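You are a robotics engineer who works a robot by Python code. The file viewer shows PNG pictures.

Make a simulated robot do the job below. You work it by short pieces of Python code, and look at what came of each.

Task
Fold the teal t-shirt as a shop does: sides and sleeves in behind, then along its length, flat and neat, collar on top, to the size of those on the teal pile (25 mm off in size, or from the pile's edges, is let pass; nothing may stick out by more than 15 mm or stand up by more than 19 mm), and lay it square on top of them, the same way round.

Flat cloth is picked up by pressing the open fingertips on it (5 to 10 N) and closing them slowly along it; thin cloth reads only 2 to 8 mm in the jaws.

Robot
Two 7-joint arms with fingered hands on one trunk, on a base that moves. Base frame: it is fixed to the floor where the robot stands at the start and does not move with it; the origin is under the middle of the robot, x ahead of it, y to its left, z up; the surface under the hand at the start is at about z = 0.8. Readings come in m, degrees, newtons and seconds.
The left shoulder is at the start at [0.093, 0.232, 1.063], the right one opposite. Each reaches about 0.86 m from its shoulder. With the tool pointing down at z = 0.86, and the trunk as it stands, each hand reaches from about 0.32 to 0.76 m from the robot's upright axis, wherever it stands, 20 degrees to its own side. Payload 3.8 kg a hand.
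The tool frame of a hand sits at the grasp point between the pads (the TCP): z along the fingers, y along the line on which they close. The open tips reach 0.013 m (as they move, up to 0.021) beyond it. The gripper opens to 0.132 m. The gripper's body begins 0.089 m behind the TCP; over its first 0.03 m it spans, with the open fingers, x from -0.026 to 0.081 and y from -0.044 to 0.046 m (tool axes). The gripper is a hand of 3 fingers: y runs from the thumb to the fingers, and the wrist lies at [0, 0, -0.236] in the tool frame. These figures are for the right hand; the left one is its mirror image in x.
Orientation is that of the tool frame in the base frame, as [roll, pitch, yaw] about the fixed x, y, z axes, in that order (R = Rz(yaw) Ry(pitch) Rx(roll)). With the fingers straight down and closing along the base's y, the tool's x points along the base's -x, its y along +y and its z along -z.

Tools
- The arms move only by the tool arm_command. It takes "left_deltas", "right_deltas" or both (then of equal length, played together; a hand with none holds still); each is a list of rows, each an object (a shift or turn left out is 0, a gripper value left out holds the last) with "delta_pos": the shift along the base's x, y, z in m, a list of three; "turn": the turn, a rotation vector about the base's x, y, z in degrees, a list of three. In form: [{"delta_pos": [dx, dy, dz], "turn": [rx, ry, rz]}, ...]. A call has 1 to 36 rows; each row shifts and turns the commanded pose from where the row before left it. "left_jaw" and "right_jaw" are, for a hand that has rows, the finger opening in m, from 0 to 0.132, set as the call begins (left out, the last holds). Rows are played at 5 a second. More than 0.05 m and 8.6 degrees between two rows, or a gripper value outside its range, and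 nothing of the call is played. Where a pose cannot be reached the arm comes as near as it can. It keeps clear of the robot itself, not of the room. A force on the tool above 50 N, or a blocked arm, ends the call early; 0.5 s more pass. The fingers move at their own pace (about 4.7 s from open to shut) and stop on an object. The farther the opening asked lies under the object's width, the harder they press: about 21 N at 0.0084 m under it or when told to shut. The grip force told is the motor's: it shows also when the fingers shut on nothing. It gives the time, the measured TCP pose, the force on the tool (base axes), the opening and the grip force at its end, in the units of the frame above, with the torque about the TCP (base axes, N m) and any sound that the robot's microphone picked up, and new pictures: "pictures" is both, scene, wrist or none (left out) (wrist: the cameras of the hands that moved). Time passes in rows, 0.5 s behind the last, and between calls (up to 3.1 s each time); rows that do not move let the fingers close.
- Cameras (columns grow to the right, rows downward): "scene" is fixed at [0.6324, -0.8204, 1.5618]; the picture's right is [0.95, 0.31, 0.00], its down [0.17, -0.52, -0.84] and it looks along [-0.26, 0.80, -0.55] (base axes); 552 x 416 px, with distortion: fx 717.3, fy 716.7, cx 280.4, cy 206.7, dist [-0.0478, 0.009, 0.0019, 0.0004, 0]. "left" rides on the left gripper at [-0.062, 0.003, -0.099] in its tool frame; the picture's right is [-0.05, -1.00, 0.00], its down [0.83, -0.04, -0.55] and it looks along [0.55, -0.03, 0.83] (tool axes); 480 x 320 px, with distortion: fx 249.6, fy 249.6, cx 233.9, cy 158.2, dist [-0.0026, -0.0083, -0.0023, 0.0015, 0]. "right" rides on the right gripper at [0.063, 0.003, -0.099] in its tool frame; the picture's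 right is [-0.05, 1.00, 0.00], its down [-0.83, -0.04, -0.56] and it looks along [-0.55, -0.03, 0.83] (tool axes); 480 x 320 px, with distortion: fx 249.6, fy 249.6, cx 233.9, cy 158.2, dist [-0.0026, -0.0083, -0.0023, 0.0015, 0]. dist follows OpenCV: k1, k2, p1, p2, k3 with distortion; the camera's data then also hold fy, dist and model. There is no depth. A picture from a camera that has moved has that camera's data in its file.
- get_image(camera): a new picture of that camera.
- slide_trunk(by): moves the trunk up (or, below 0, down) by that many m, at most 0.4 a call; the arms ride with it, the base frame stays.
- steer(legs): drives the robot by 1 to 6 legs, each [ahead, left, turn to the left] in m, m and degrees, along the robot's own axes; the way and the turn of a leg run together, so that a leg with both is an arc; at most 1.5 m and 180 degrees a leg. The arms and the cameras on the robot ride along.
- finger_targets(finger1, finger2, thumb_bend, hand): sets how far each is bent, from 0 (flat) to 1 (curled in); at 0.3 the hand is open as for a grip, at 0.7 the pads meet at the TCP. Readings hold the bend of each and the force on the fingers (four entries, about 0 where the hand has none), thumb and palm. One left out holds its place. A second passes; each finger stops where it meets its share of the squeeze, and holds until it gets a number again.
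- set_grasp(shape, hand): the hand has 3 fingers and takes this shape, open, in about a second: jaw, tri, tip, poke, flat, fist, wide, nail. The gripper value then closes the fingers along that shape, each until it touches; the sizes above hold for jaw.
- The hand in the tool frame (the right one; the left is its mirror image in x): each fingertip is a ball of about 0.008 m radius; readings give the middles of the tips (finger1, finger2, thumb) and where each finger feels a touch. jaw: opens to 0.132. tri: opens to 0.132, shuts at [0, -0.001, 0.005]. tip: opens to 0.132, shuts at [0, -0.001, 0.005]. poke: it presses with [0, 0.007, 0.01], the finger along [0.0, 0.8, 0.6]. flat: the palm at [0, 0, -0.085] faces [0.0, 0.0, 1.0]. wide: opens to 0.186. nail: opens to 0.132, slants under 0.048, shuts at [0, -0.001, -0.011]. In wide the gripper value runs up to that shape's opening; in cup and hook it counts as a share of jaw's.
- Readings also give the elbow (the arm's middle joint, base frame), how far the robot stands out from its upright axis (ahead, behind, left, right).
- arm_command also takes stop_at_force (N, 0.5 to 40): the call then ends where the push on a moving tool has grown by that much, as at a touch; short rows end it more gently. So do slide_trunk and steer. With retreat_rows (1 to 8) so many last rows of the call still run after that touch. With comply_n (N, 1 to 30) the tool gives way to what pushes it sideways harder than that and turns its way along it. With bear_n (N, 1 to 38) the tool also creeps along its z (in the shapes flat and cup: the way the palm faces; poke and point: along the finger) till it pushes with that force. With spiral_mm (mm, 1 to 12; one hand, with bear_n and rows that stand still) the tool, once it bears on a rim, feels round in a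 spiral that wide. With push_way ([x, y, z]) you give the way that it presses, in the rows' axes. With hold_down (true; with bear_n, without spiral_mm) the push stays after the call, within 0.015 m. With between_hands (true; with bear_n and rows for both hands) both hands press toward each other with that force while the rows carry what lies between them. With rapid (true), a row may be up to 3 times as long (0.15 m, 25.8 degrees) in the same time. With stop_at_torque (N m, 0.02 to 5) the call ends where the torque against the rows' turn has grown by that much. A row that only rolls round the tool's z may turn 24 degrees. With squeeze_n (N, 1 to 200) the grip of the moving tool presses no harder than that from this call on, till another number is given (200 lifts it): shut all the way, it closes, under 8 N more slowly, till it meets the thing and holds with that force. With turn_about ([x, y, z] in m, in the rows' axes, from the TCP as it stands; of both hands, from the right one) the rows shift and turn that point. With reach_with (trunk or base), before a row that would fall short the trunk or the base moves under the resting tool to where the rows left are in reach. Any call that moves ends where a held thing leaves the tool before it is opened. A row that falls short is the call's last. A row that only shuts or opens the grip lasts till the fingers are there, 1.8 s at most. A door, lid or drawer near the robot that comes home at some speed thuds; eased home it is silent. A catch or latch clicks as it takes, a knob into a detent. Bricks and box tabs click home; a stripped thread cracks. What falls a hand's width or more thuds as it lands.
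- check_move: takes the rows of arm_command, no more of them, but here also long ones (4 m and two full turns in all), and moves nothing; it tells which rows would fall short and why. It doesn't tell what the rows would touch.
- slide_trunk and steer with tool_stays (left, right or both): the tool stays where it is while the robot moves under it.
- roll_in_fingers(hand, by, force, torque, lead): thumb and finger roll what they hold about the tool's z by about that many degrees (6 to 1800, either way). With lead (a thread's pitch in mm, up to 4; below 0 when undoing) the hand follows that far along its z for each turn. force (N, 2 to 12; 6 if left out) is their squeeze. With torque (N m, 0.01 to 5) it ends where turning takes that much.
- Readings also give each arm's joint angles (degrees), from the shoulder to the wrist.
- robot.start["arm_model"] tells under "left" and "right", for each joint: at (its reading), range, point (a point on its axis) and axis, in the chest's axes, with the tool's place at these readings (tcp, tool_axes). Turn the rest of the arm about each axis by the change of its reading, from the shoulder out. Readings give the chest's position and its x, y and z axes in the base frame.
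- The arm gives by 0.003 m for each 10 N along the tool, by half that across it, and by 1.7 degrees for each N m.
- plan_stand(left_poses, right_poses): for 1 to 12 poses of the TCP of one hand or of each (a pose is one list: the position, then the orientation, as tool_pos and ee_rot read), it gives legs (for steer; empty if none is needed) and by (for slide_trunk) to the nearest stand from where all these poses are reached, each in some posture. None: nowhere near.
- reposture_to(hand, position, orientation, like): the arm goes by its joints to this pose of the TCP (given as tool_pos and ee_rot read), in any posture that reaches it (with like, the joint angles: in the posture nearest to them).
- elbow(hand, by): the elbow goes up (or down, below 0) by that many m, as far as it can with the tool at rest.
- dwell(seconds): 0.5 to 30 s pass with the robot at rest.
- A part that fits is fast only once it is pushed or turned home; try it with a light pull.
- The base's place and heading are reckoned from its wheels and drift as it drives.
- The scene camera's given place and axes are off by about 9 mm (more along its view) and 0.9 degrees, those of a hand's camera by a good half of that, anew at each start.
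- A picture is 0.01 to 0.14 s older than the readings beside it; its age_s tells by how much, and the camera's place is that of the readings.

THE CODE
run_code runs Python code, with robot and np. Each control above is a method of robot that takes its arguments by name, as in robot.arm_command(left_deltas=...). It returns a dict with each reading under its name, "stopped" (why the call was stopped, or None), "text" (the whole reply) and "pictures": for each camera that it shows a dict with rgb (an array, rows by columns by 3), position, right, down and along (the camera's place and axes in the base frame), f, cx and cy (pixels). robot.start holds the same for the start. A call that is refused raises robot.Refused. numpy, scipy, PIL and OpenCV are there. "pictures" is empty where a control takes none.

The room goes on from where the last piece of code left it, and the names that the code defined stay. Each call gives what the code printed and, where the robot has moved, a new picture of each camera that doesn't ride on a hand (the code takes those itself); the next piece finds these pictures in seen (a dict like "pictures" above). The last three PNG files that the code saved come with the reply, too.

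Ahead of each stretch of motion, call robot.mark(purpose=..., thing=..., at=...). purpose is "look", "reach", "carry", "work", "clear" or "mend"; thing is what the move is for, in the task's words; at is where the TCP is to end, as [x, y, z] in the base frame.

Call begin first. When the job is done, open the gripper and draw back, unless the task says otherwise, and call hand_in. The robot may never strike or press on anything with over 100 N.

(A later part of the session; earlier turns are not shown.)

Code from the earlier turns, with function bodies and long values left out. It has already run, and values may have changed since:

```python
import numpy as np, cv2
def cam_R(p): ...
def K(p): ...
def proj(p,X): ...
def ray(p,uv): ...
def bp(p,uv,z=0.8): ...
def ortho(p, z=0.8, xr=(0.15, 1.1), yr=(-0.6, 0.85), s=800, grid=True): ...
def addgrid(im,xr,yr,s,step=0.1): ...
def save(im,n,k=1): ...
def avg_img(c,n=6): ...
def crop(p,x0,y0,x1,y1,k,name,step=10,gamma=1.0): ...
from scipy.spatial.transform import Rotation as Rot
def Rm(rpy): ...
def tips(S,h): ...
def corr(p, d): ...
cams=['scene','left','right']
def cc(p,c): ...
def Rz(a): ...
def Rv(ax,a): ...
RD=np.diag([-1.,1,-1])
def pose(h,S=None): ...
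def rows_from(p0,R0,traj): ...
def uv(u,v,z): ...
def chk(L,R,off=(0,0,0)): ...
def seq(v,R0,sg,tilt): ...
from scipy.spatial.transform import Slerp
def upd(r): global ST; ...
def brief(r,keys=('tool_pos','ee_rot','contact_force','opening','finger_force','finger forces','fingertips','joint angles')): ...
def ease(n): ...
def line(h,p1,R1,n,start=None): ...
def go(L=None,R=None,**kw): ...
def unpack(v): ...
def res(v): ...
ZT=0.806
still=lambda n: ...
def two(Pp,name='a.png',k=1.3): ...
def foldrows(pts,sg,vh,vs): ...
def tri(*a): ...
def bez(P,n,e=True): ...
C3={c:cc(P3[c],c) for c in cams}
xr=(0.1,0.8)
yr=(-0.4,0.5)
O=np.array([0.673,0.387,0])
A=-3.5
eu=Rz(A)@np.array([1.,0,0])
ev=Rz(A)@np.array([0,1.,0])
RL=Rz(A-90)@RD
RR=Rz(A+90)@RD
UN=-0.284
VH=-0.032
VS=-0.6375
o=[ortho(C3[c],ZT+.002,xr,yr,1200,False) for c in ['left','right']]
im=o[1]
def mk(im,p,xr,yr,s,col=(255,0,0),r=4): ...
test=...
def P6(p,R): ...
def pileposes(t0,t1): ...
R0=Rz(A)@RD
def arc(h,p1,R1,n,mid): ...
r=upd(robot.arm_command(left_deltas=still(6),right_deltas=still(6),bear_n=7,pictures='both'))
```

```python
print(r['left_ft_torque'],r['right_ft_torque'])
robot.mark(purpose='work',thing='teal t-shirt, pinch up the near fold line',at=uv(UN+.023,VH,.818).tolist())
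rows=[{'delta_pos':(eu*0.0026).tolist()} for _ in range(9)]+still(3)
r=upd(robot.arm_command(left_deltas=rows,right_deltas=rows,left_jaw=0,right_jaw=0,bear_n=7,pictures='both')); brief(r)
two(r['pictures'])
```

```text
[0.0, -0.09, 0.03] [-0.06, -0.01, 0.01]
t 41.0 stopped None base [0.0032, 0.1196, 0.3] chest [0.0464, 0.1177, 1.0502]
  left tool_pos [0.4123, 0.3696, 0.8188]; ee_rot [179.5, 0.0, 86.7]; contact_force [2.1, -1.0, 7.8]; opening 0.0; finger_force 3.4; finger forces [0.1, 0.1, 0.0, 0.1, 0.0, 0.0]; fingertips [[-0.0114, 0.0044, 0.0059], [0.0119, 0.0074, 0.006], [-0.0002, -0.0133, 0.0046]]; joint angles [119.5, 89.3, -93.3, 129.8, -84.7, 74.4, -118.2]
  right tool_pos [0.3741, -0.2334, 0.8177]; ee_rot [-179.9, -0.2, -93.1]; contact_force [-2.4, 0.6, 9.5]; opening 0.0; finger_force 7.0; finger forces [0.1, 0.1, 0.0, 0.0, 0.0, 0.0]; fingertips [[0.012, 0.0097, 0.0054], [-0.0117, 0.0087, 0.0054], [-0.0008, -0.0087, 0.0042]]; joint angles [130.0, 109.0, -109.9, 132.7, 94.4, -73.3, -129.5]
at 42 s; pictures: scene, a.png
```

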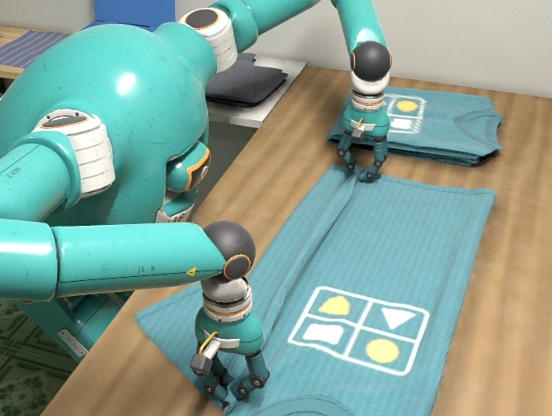

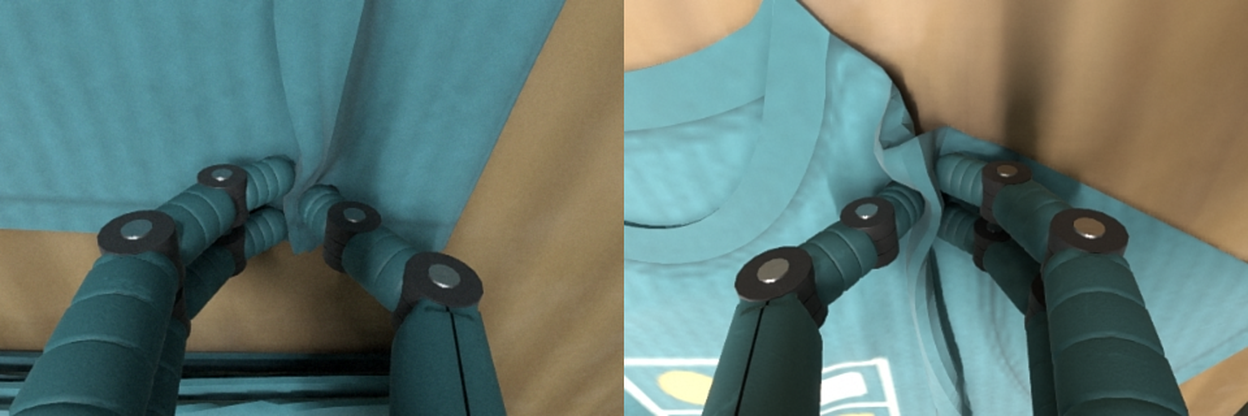

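```python
robot.mark(purpose='work',thing='teal t-shirt, lift the near fold line so that side and sleeve hang',at=uv(-0.03,VH,1.047).tolist())
U0=UN+0.024
pts=[(U0,0.8215,0,-0.0005),(U0+.002,0.828,0,0.0003),(U0+.008,0.839,1,0.001),(U0+.018,0.852,2,0.0015),(U0+.03,0.865,4,0.002),(U0+.04,0.876,5,0.002)]
r=go(*foldrows(pts,-1,VH,VS),pictures='both'); brief(r); two(r['pictures'])
```

```text
t 43.5 stopped None base [0.0032, 0.1196, 0.3] chest [0.047, 0.1178, 1.0501]
  left tool_pos [0.4502, 0.3708, 0.8735]; ee_rot [175.5, 0.1, 86.4]; contact_force [0.2, -0.4, 0.3]; opening 0.0; finger_force 20.9; finger forces [0.0, 0.0, 0.0, 0.0, 0.1, 0.0]; fingertips [[-0.0126, 0.0036, 0.0058], [0.012, 0.0039, 0.0056], [0.0006, -0.0108, 0.0038]]; joint angles [123.8, 89.4, -88.3, 124.4, -80.6, 79.3, -122.6]
  right tool_pos [0.4147, -0.2376, 0.8734]; ee_rot [-175.2, 0.2, -93.4]; contact_force [-0.6, 0.6, 0.1]; opening 0.0; finger_force 21.1; finger forces [0.0, 0.0, 0.0, 0.0, 0.0, 0.0]; fingertips [[0.0114, 0.0085, 0.0057], [-0.0113, 0.0067, 0.0057], [0.0004, -0.0083, 0.002]]; joint angles [133.9, 108.6, -103.1, 127.4, 98.9, -78.6, -132.3]
at 44 s; pictures: scene, a.png
```

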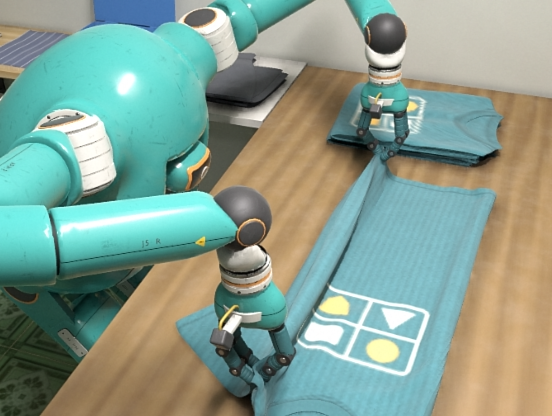

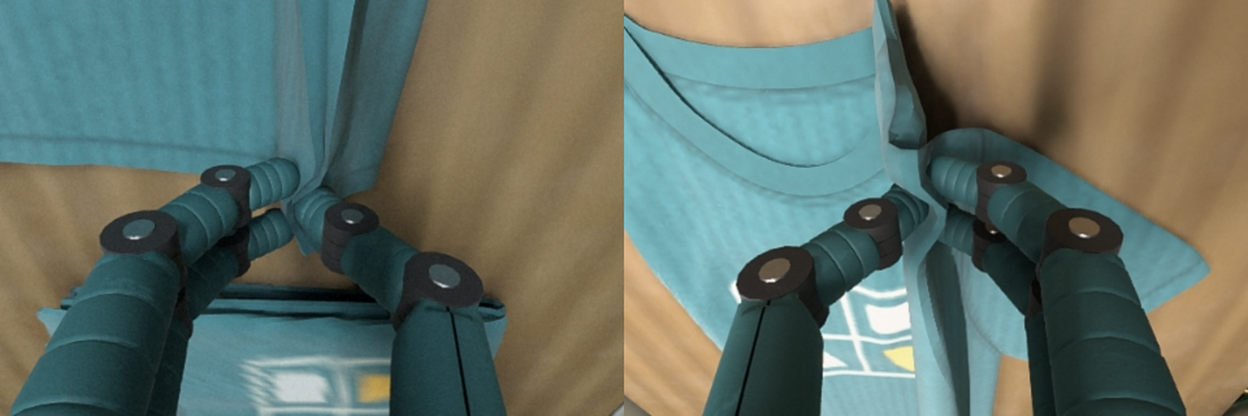

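```python
n=14; pts=[]
for s in ease(n):
    z=0.8735+(1.047-0.8735)*s; pts.append((-0.22+(0.22-0.028)*s,z,5+10*s,0.002+0.0015*min(1,2*s)))
r=go(*foldrows(pts,-1,VH,VS),pictures='both'); brief(r); two(r['pictures']); save(r['pictures']['scene']['rgb'],'b.png',2)
```

```text
t 47.1 stopped None base [0.0032, 0.1196, 0.3] chest [0.0471, 0.1176, 1.0493]
  left tool_pos [0.6436, 0.36, 1.0469]; ee_rot [164.8, -0.1, 86.5]; contact_force [0.2, -1.0, -0.1]; opening 0.0; finger_force 21.1; finger forces [0.0, 0.0, 0.0, 0.0, 0.0, 0.1]; fingertips [[-0.0121, 0.0036, 0.0059], [0.012, 0.0039, 0.0056], [0.0006, -0.0108, 0.0038]]; joint angles [137.6, 67.1, -84.3, 73.3, -78.9, 91.9, -146.9]
  right tool_pos [0.6053, -0.2513, 1.047]; ee_rot [-164.9, 0.2, -93.9]; contact_force [-0.7, 0.9, -0.9]; opening 0.0; finger_force 20.9; finger forces [0.0, 0.0, 0.0, 0.0, 0.1, 0.0]; fingertips [[0.0114, 0.0085, 0.0057], [-0.0113, 0.0067, 0.0057], [-0.0002, -0.0082, 0.0042]]; joint angles [143.1, 83.6, -94.7, 79.2, 103.7, -90.5, -151.0]
at 48 s; pictures: scene, a.png, b.png
```

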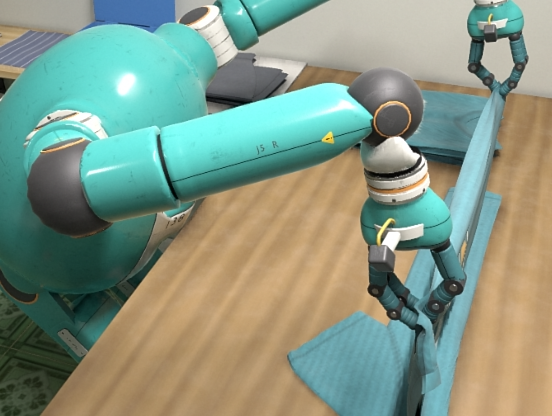

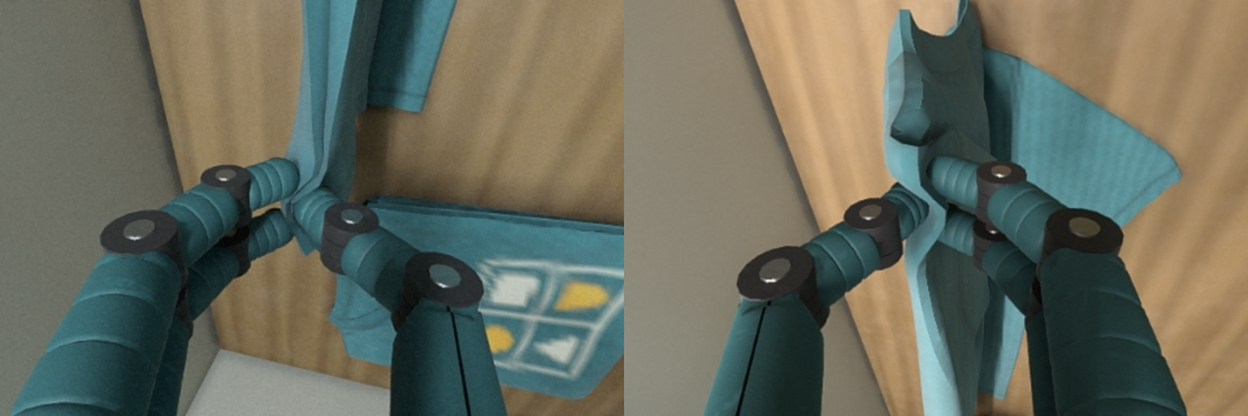

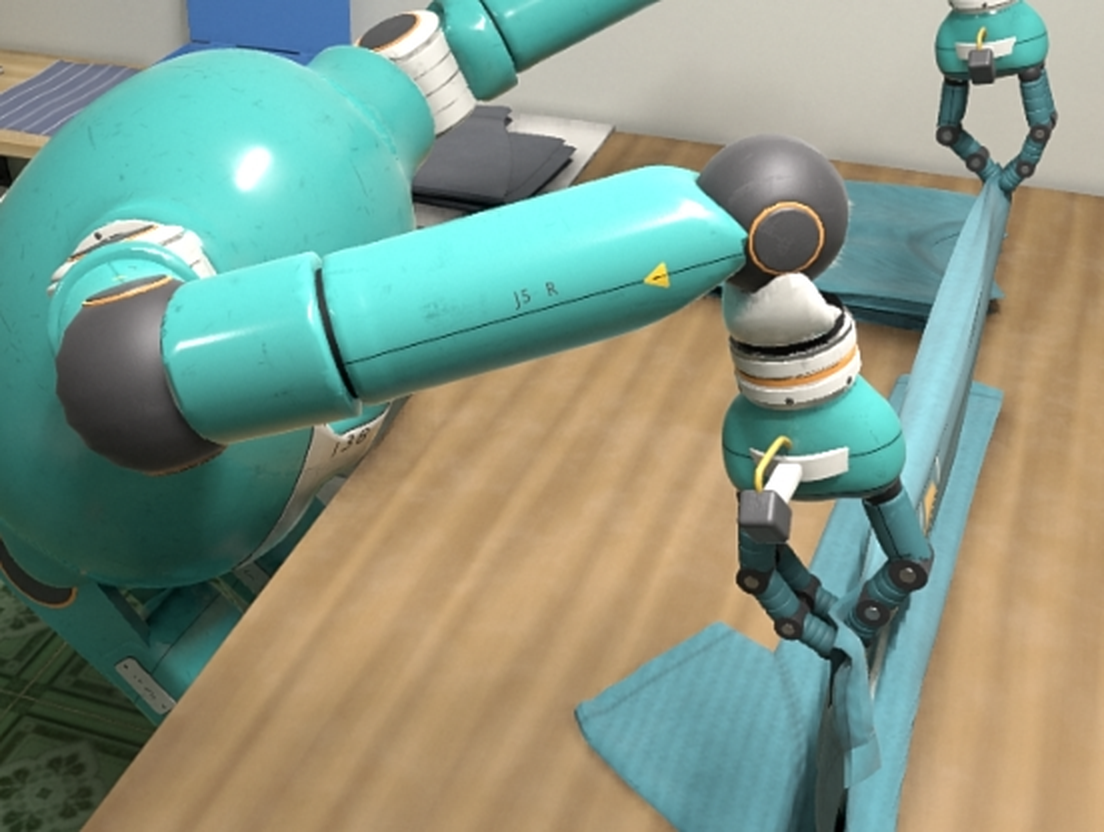

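```python
P4={c:avg_img(c,3) for c in cams}; C4={c:cc(P4[c],c) for c in cams}
crop(P4['scene'],340,240,500,416,5.5,'a.png',gamma=0.7)
crop(P4['right'],170,0,350,320,3.5,'b.png',gamma=0.6)
crop(P4['left'],190,0,370,220,4,'c.png',gamma=0.6)
for q in [(500.5,196),(474,191),(447,416),(452,187),(288,355),(359,311)]:
    X=bp(C4['scene'],q,ZT+.002)[0]; print(q,X,(X-O)@eu,(X-O)@ev)
```

```text
(500.5, 196) [0.6819 0.3891 0.808 ] 0.008715258471689925 0.0026709620073192344
(474, 191) [0.6316 0.3906 0.808 ] -0.04151880945418692 0.0010548590975073813
(447, 416) [ 0.6527 -0.1715  0.808 ] 0.013842280818988167 -0.558680901743866
(452, 187) [0.5893 0.3913 0.808 ] -0.08381127097754314 -0.0008250229957755852
(288, 355) [ 0.4218 -0.133   0.808 ] -0.21901127231904544 -0.5344004843213038
(359, 311) [ 0.4972 -0.0109  0.808 ] -0.15118713274488924 -0.40789726777141827
at 48 s; pictures: a.png, b.png, c.png
```

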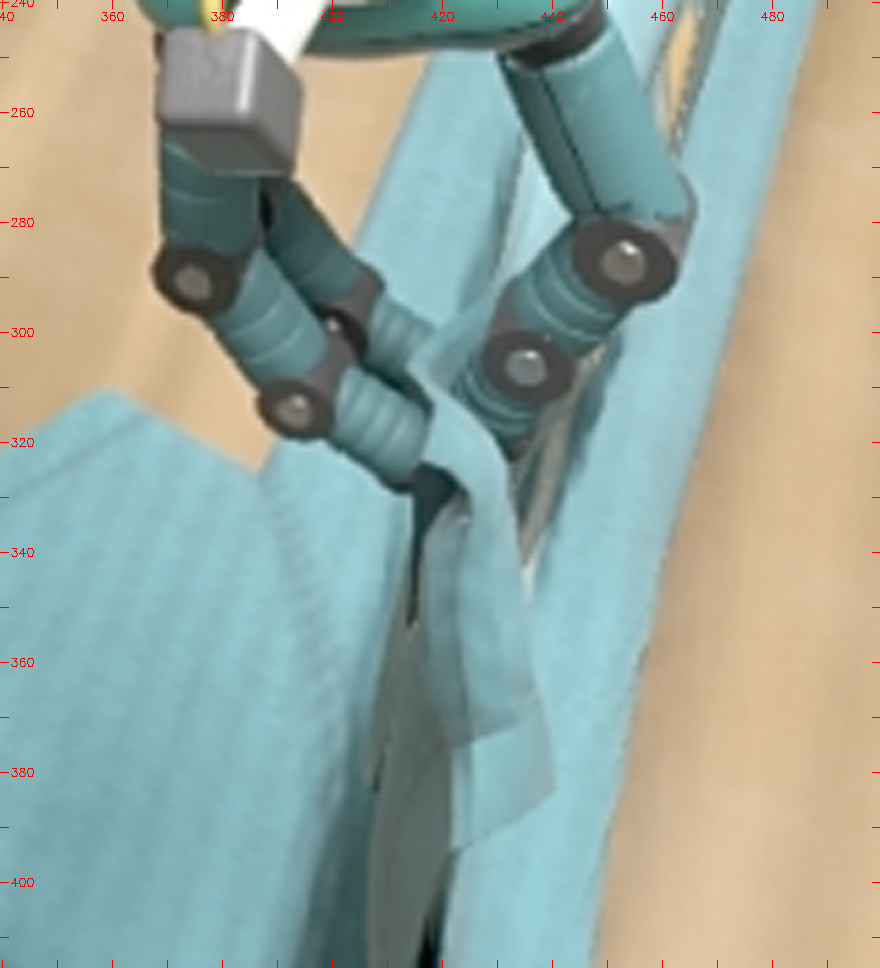

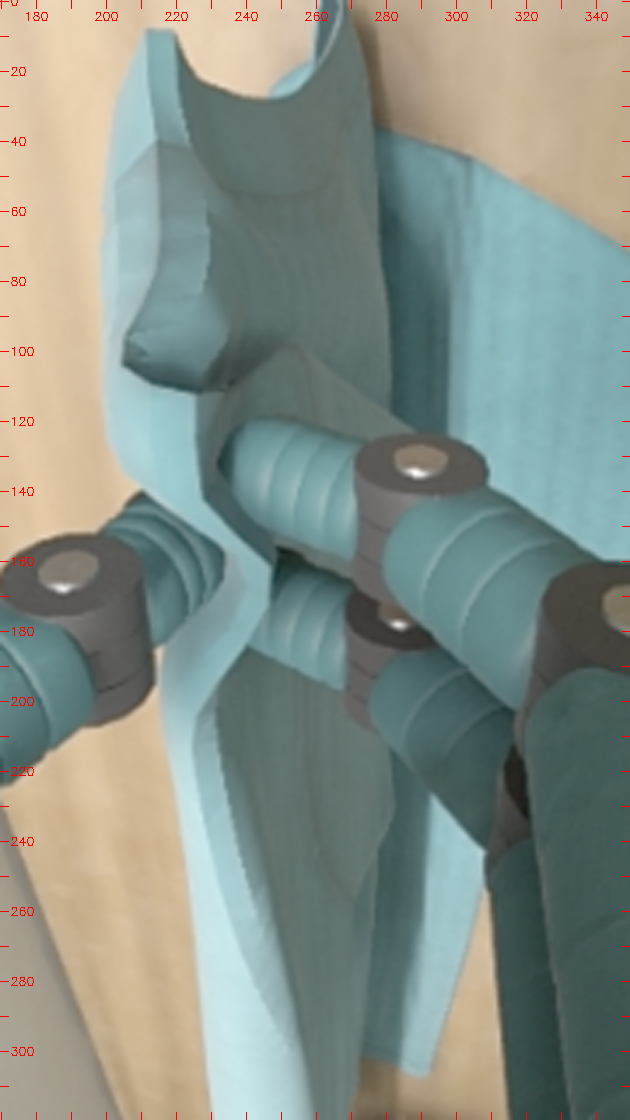

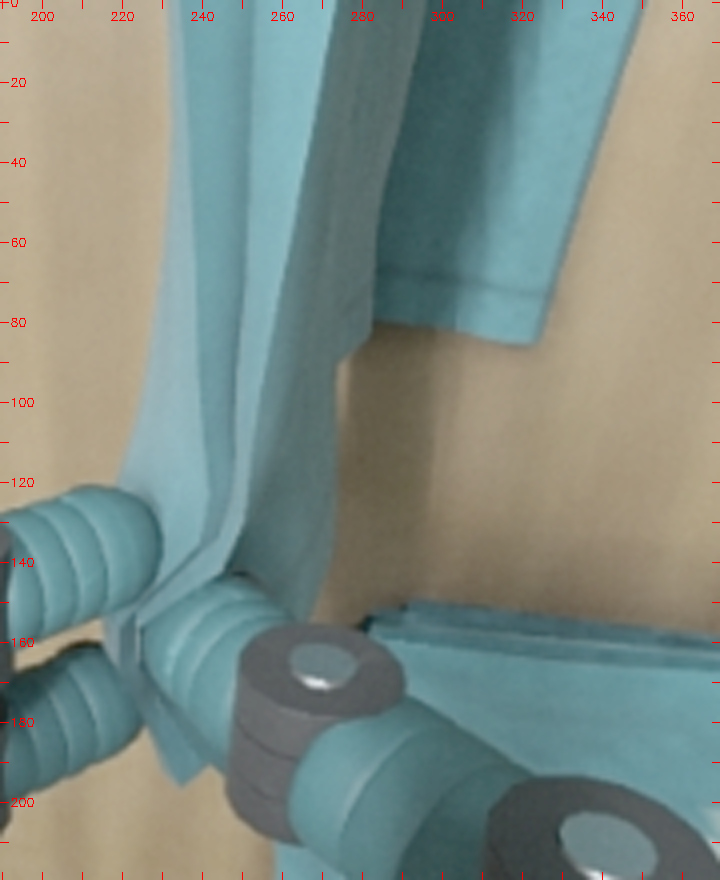

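```python
robot.mark(purpose='work',thing='teal t-shirt, fold near side and sleeve in behind',at=uv(-0.265,VH,.832).tolist())
SS=0.0035; pts=[]
for s in np.cumsum([.3,.6,.9]+[1]*9)/10.8:
    pts.append((-0.028-(0.182-0.028)*s,1.047-(1.047-0.885)*s,15+4*s,SS))
pts+=[(-0.196,0.871,19,SS),(-0.210,0.858,18,SS),(-0.224,0.847,17,SS),(-0.238,0.839,15,SS),(-0.250,0.835,14,SS),(-0.259,0.833,13,SS),(-0.264,0.8325,12,SS)]
r=go(*foldrows(pts,-1,VH,VS),pictures='both'); brief(r); two(r['pictures']); save(r['pictures']['scene']['rgb'],'b.png',2)
p=cc(r['pictures']['scene'],'scene'); im=ortho(p,ZT+.004,xr,yr,1200)
for v in np.arange(0,-.7,-.02): mk(im,uv(0,v,0),xr,yr,1200,r=1); mk(im,uv(UN,v,0),xr,yr,1200,r=1)
save(im,'c.png')
```

```text
t 52.7 stopped None base [0.0032, 0.1196, 0.3] chest [0.0473, 0.1179, 1.0501]
  left tool_pos [0.4079, 0.3756, 0.8322]; ee_rot [168.0, 0.0, 86.7]; contact_force [0.3, -1.6, 0.4]; opening 0.0; finger_force 21.1; finger forces [0.0, 0.1, 0.0, 0.0, 0.1, 0.0]; fingertips [[-0.0121, 0.0036, 0.0059], [0.012, 0.0039, 0.0056], [0.0006, -0.0108, 0.0038]]; joint angles [117.6, 96.6, -89.8, 140.5, -96.1, 71.1, -111.4]
  right tool_pos [0.3707, -0.2365, 0.8323]; ee_rot [-167.7, -0.1, -93.2]; contact_force [-0.1, 1.3, -0.8]; opening 0.0; finger_force 21.0; finger forces [0.0, 0.0, 0.1, 0.0, 0.1, 0.1]; fingertips [[0.0114, 0.0085, 0.0057], [-0.0113, 0.0067, 0.0057], [0.0, -0.0081, 0.0033]]; joint angles [131.3, 118.7, -109.2, 142.6, 83.2, -69.7, -125.2]
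at 53 s; pictures: scene, a.png, b.png, c.png
```

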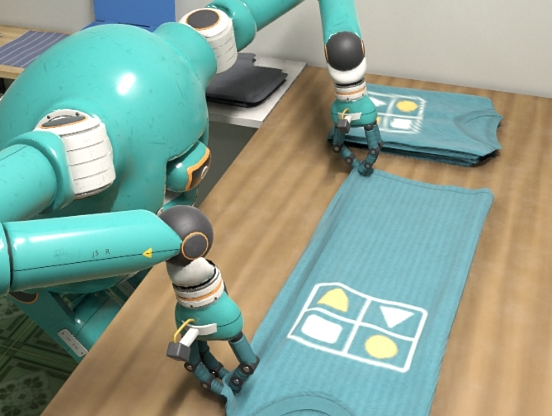

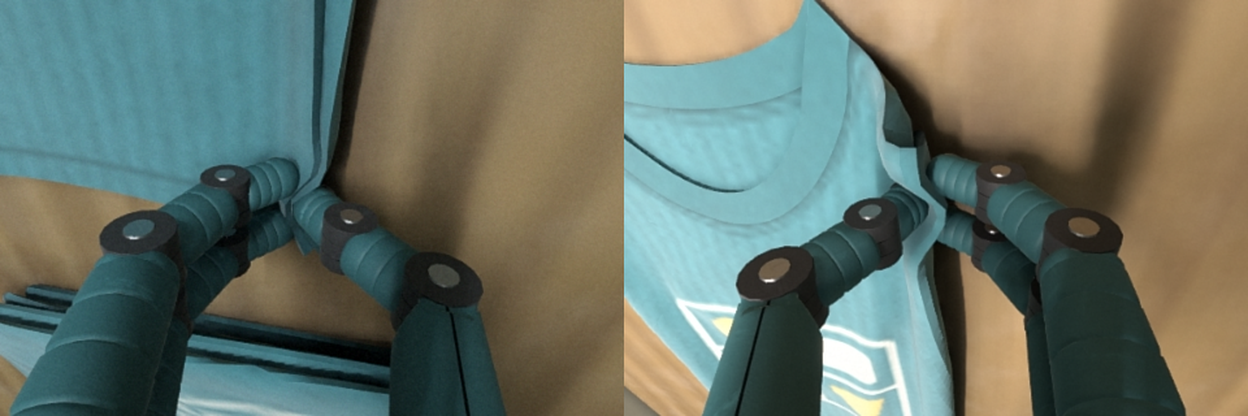

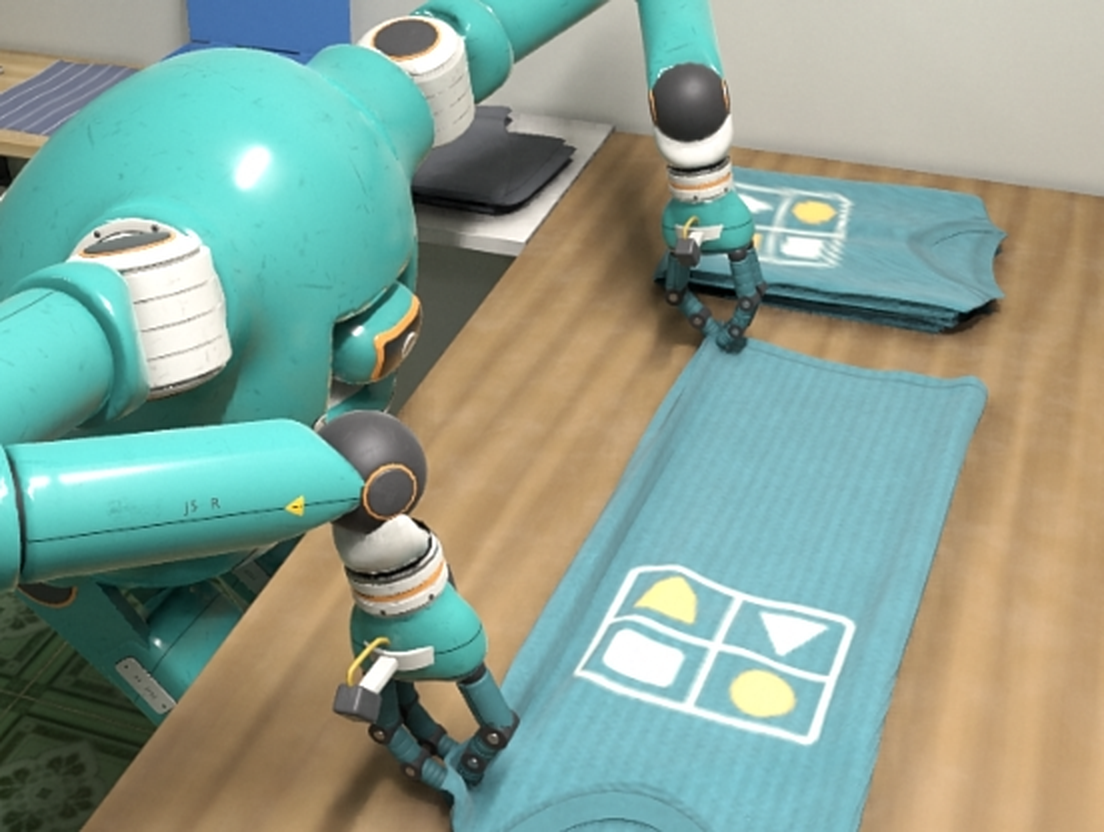

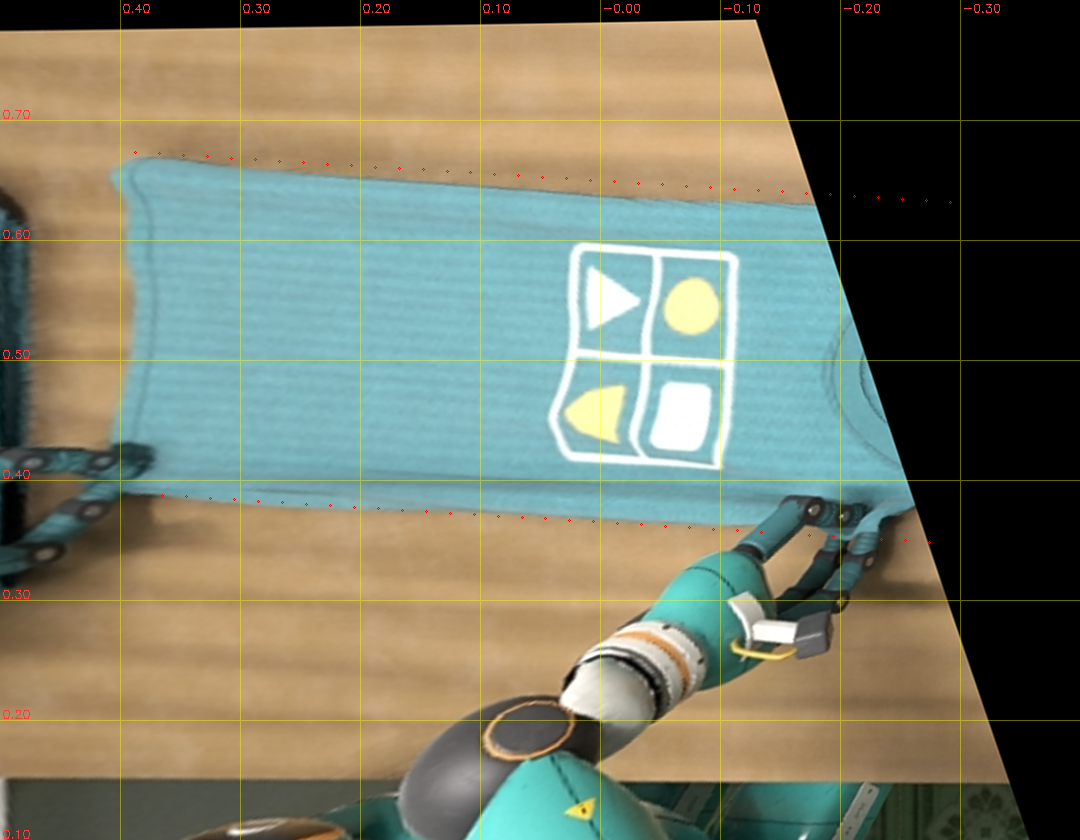

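```python
pts=[(-0.267,0.8315,11.3,SS),(-0.272,0.8305,10.3,SS),(-0.277,0.830,9.2,SS),(-0.280,0.830,8.5,SS)]
r=go(*foldrows(pts,-1,VH,VS),pictures='both'); brief(r); two(r['pictures']); save(r['pictures']['scene']['rgb'],'b.png',2)
def oscene(p,name='c.png',z=ZT+.004):
    p=cc(p,'scene'); im=ortho(p,z,xr,yr,1200)
    for v in np.arange(0,-.7,-.02): mk(im,uv(0,v,0),xr,yr,1200,r=1); mk(im,uv(UN,v,0),xr,yr,1200,r=1)
    save(im,name)
oscene(r['pictures']['scene'])
```

```text
t 54.0 stopped None base [0.0032, 0.1196, 0.3] chest [0.0473, 0.1179, 1.0501]
  left tool_pos [0.3917, 0.3754, 0.8301]; ee_rot [171.5, -0.2, 86.2]; contact_force [0.5, -1.3, 0.8]; opening 0.0; finger_force 21.1; finger forces [0.0, 0.0, 0.0, 0.0, 0.0, 0.1]; fingertips [[-0.0119, 0.0046, 0.0047], [0.012, 0.0039, 0.0056], [0.0006, -0.0108, 0.0038]]; joint angles [117.5, 96.4, -89.5, 140.9, -92.9, 72.8, -112.3]
  right tool_pos [0.3547, -0.236, 0.8301]; ee_rot [-171.5, -0.2, -93.6]; contact_force [0.0, 1.1, -0.2]; opening 0.0; finger_force 20.8; finger forces [0.0, 0.0, 0.1, 0.0, 0.1, 0.0]; fingertips [[0.0114, 0.0085, 0.0057], [-0.0113, 0.0067, 0.0057], [0.0003, -0.0068, 0.0037]]; joint angles [130.8, 118.7, -108.5, 142.7, 86.6, -72.1, -125.8]
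at 54 s; pictures: scene, a.png, b.png, c.png
```

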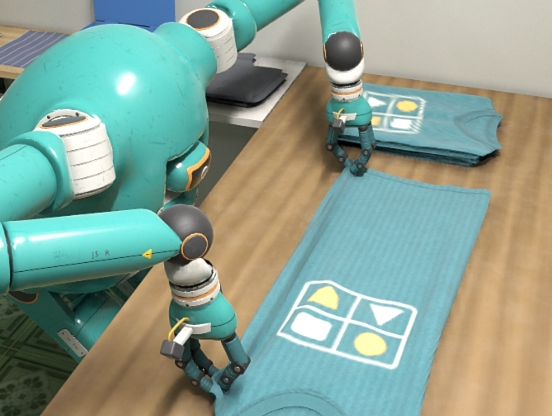

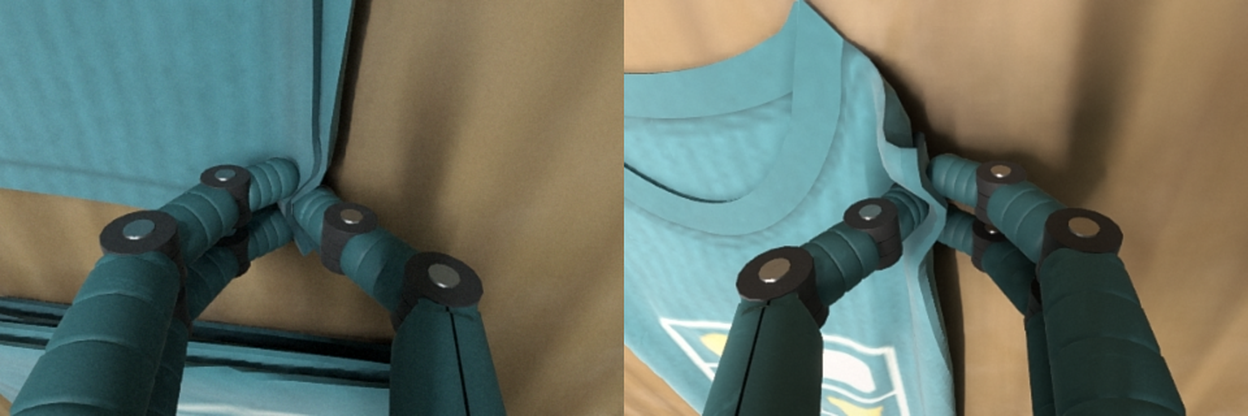

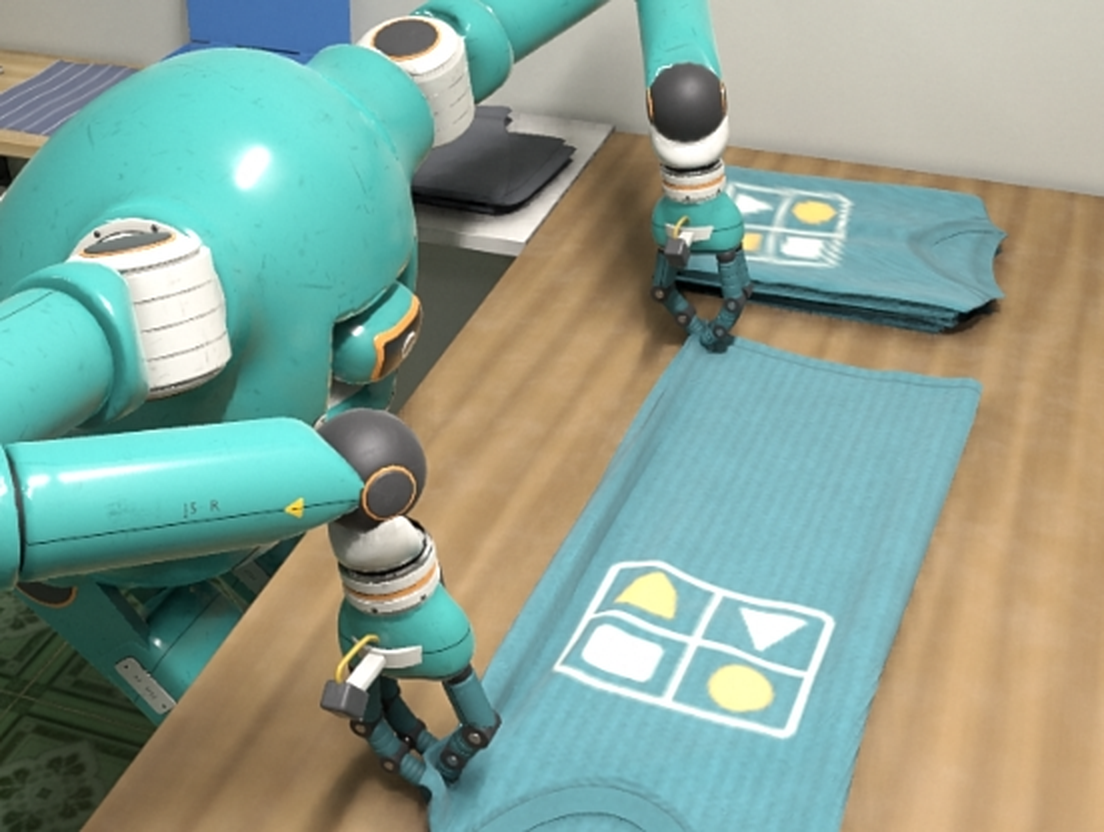

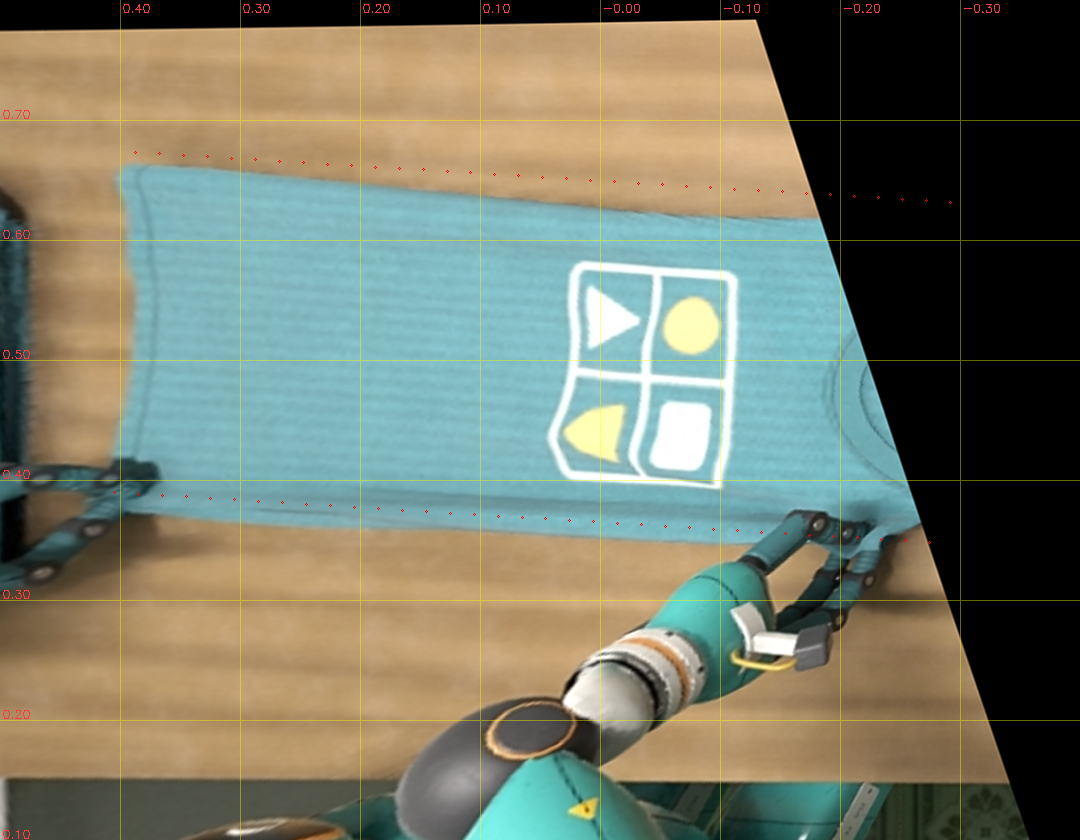

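```python
P5={c:avg_img(c,6) for c in cams}; C5={c:cc(P5[c],c) for c in cams}
crop(P5['scene'],230,160,500,416,4,'a.png',gamma=1.2)
crop(P5['right'],0,190,290,320,4,'b.png',gamma=1.3)
g=cv2.cvtColor(P5['scene']['rgb'],cv2.COLOR_RGB2GRAY).astype(float); g=cv2.GaussianBlur(g,(0,0),1.8)
g=np.clip((g-135)*6+60,0,255).astype(np.uint8); save(np.dstack([g]*3)[150:,200:520],'c.png',3.5)
```

```text
at 54 s; pictures: a.png, b.png, c.png
```

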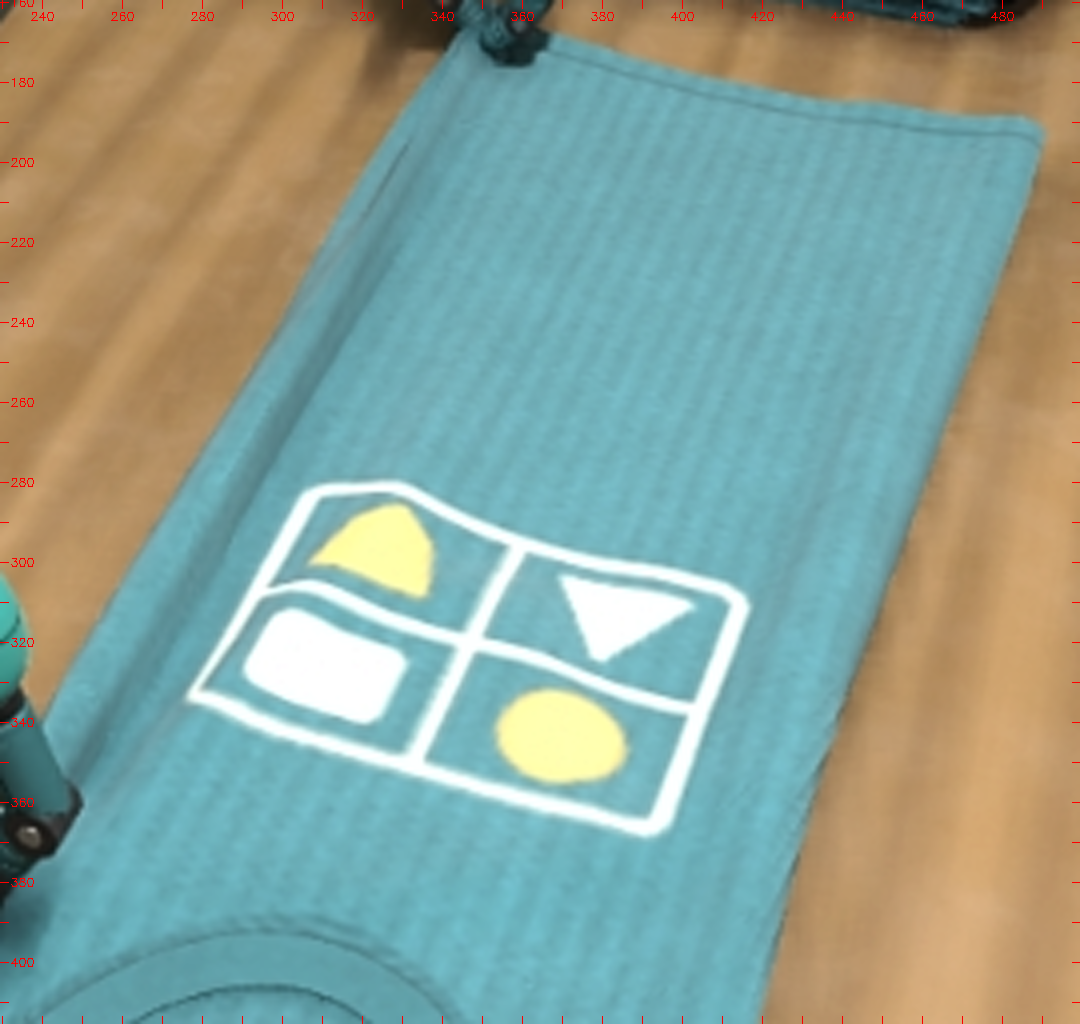

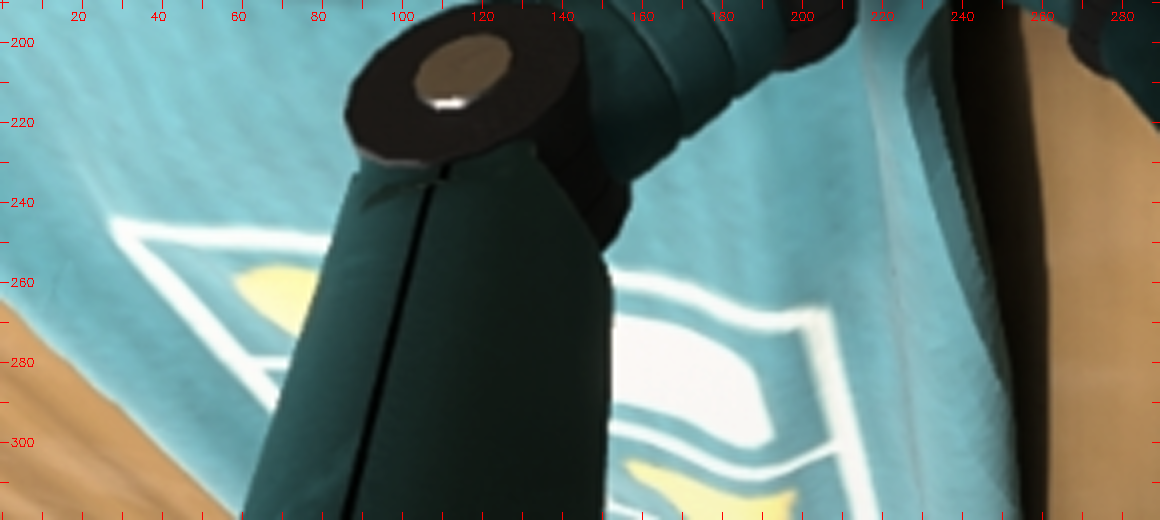

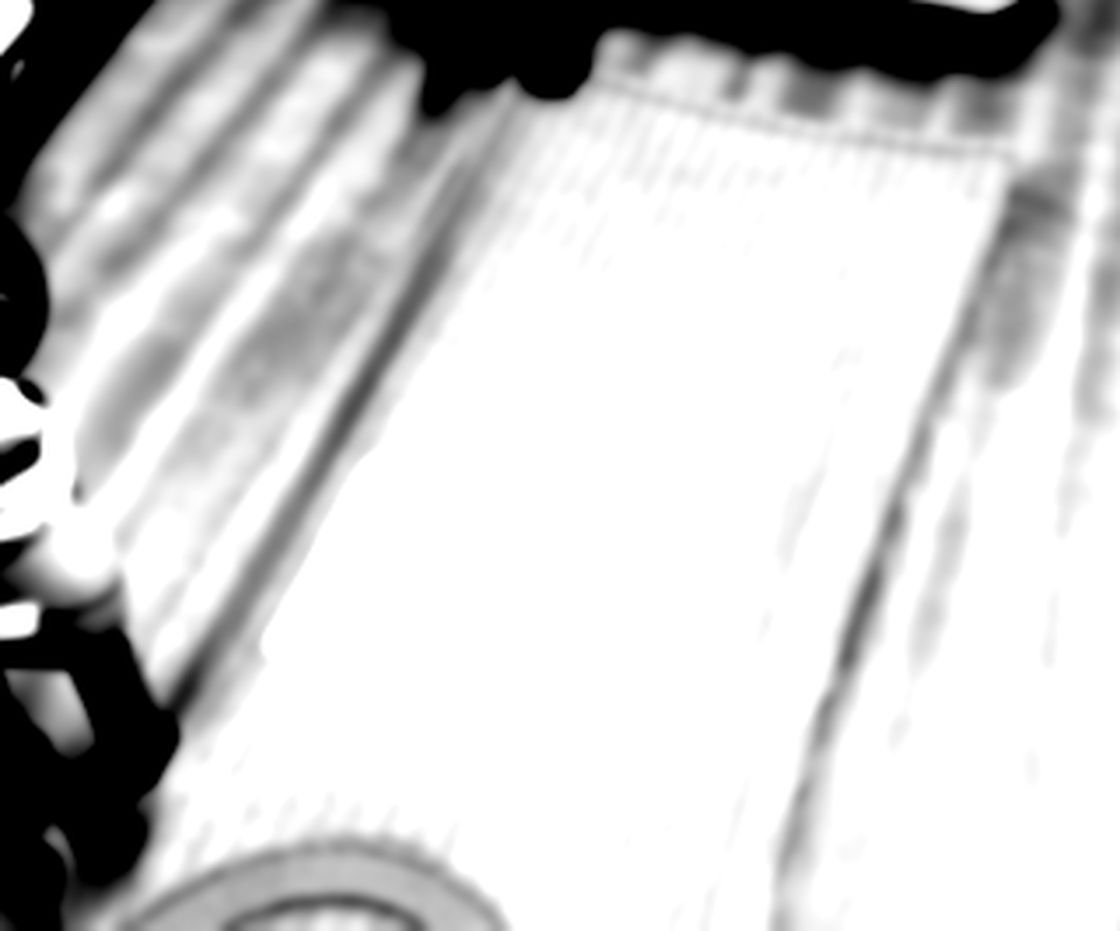

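```python
robot.mark(purpose='mend',thing='teal t-shirt, free the edge of the near side',at=uv(-0.135,VH,.96).tolist())
pts=[]
for s in ease(11):
    pts.append((-0.28+(0.28-0.135)*s,0.83+(0.965-0.83)*s,8.5+16*s,SS))
L,R=foldrows(pts,-1,VH,VS)
r=go(L,R,pictures='both'); brief(r)
P6_={c:avg_img(c,4) for c in cams}; C6={c:cc(P6_[c],c) for c in cams}
two(P6_); crop(P6_['scene'],230,100,520,416,3.2,'b.png',gamma=0.9); crop(P6_['right'],170,0,400,320,3.2,'c.png',gamma=0.6)
```

```text
t 56.7 stopped None base [0.0032, 0.1196, 0.3] chest [0.0472, 0.118, 1.0502]
  left tool_pos [0.536, 0.3666, 0.9647]; ee_rot [155.4, 0.1, 86.7]; contact_force [-0.3, -1.0, 0.3]; opening 0.0; finger_force 20.7; finger forces [0.1, 0.0, 0.1, 0.0, 0.1, 0.0]; fingertips [[-0.012, 0.0046, 0.0054], [0.0126, 0.0043, 0.0058], [0.0006, -0.0108, 0.0038]]; joint angles [131.1, 89.5, -84.5, 119.3, -89.5, 76.9, -123.0]
  right tool_pos [0.4991, -0.2439, 0.9649]; ee_rot [-155.7, 0.1, -93.8]; contact_force [-1.0, 1.4, -0.7]; opening 0.0; finger_force 21.4; finger forces [0.1, 0.0, 0.0, 0.0, 0.0, 0.1]; fingertips [[0.0114, 0.0085, 0.0057], [-0.0113, 0.0067, 0.0057], [0.0003, -0.0068, 0.0037]]; joint angles [137.8, 107.8, -94.1, 122.1, 92.1, -76.6, -132.2]
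at 57 s; pictures: scene, a.png, b.png, c.png
```

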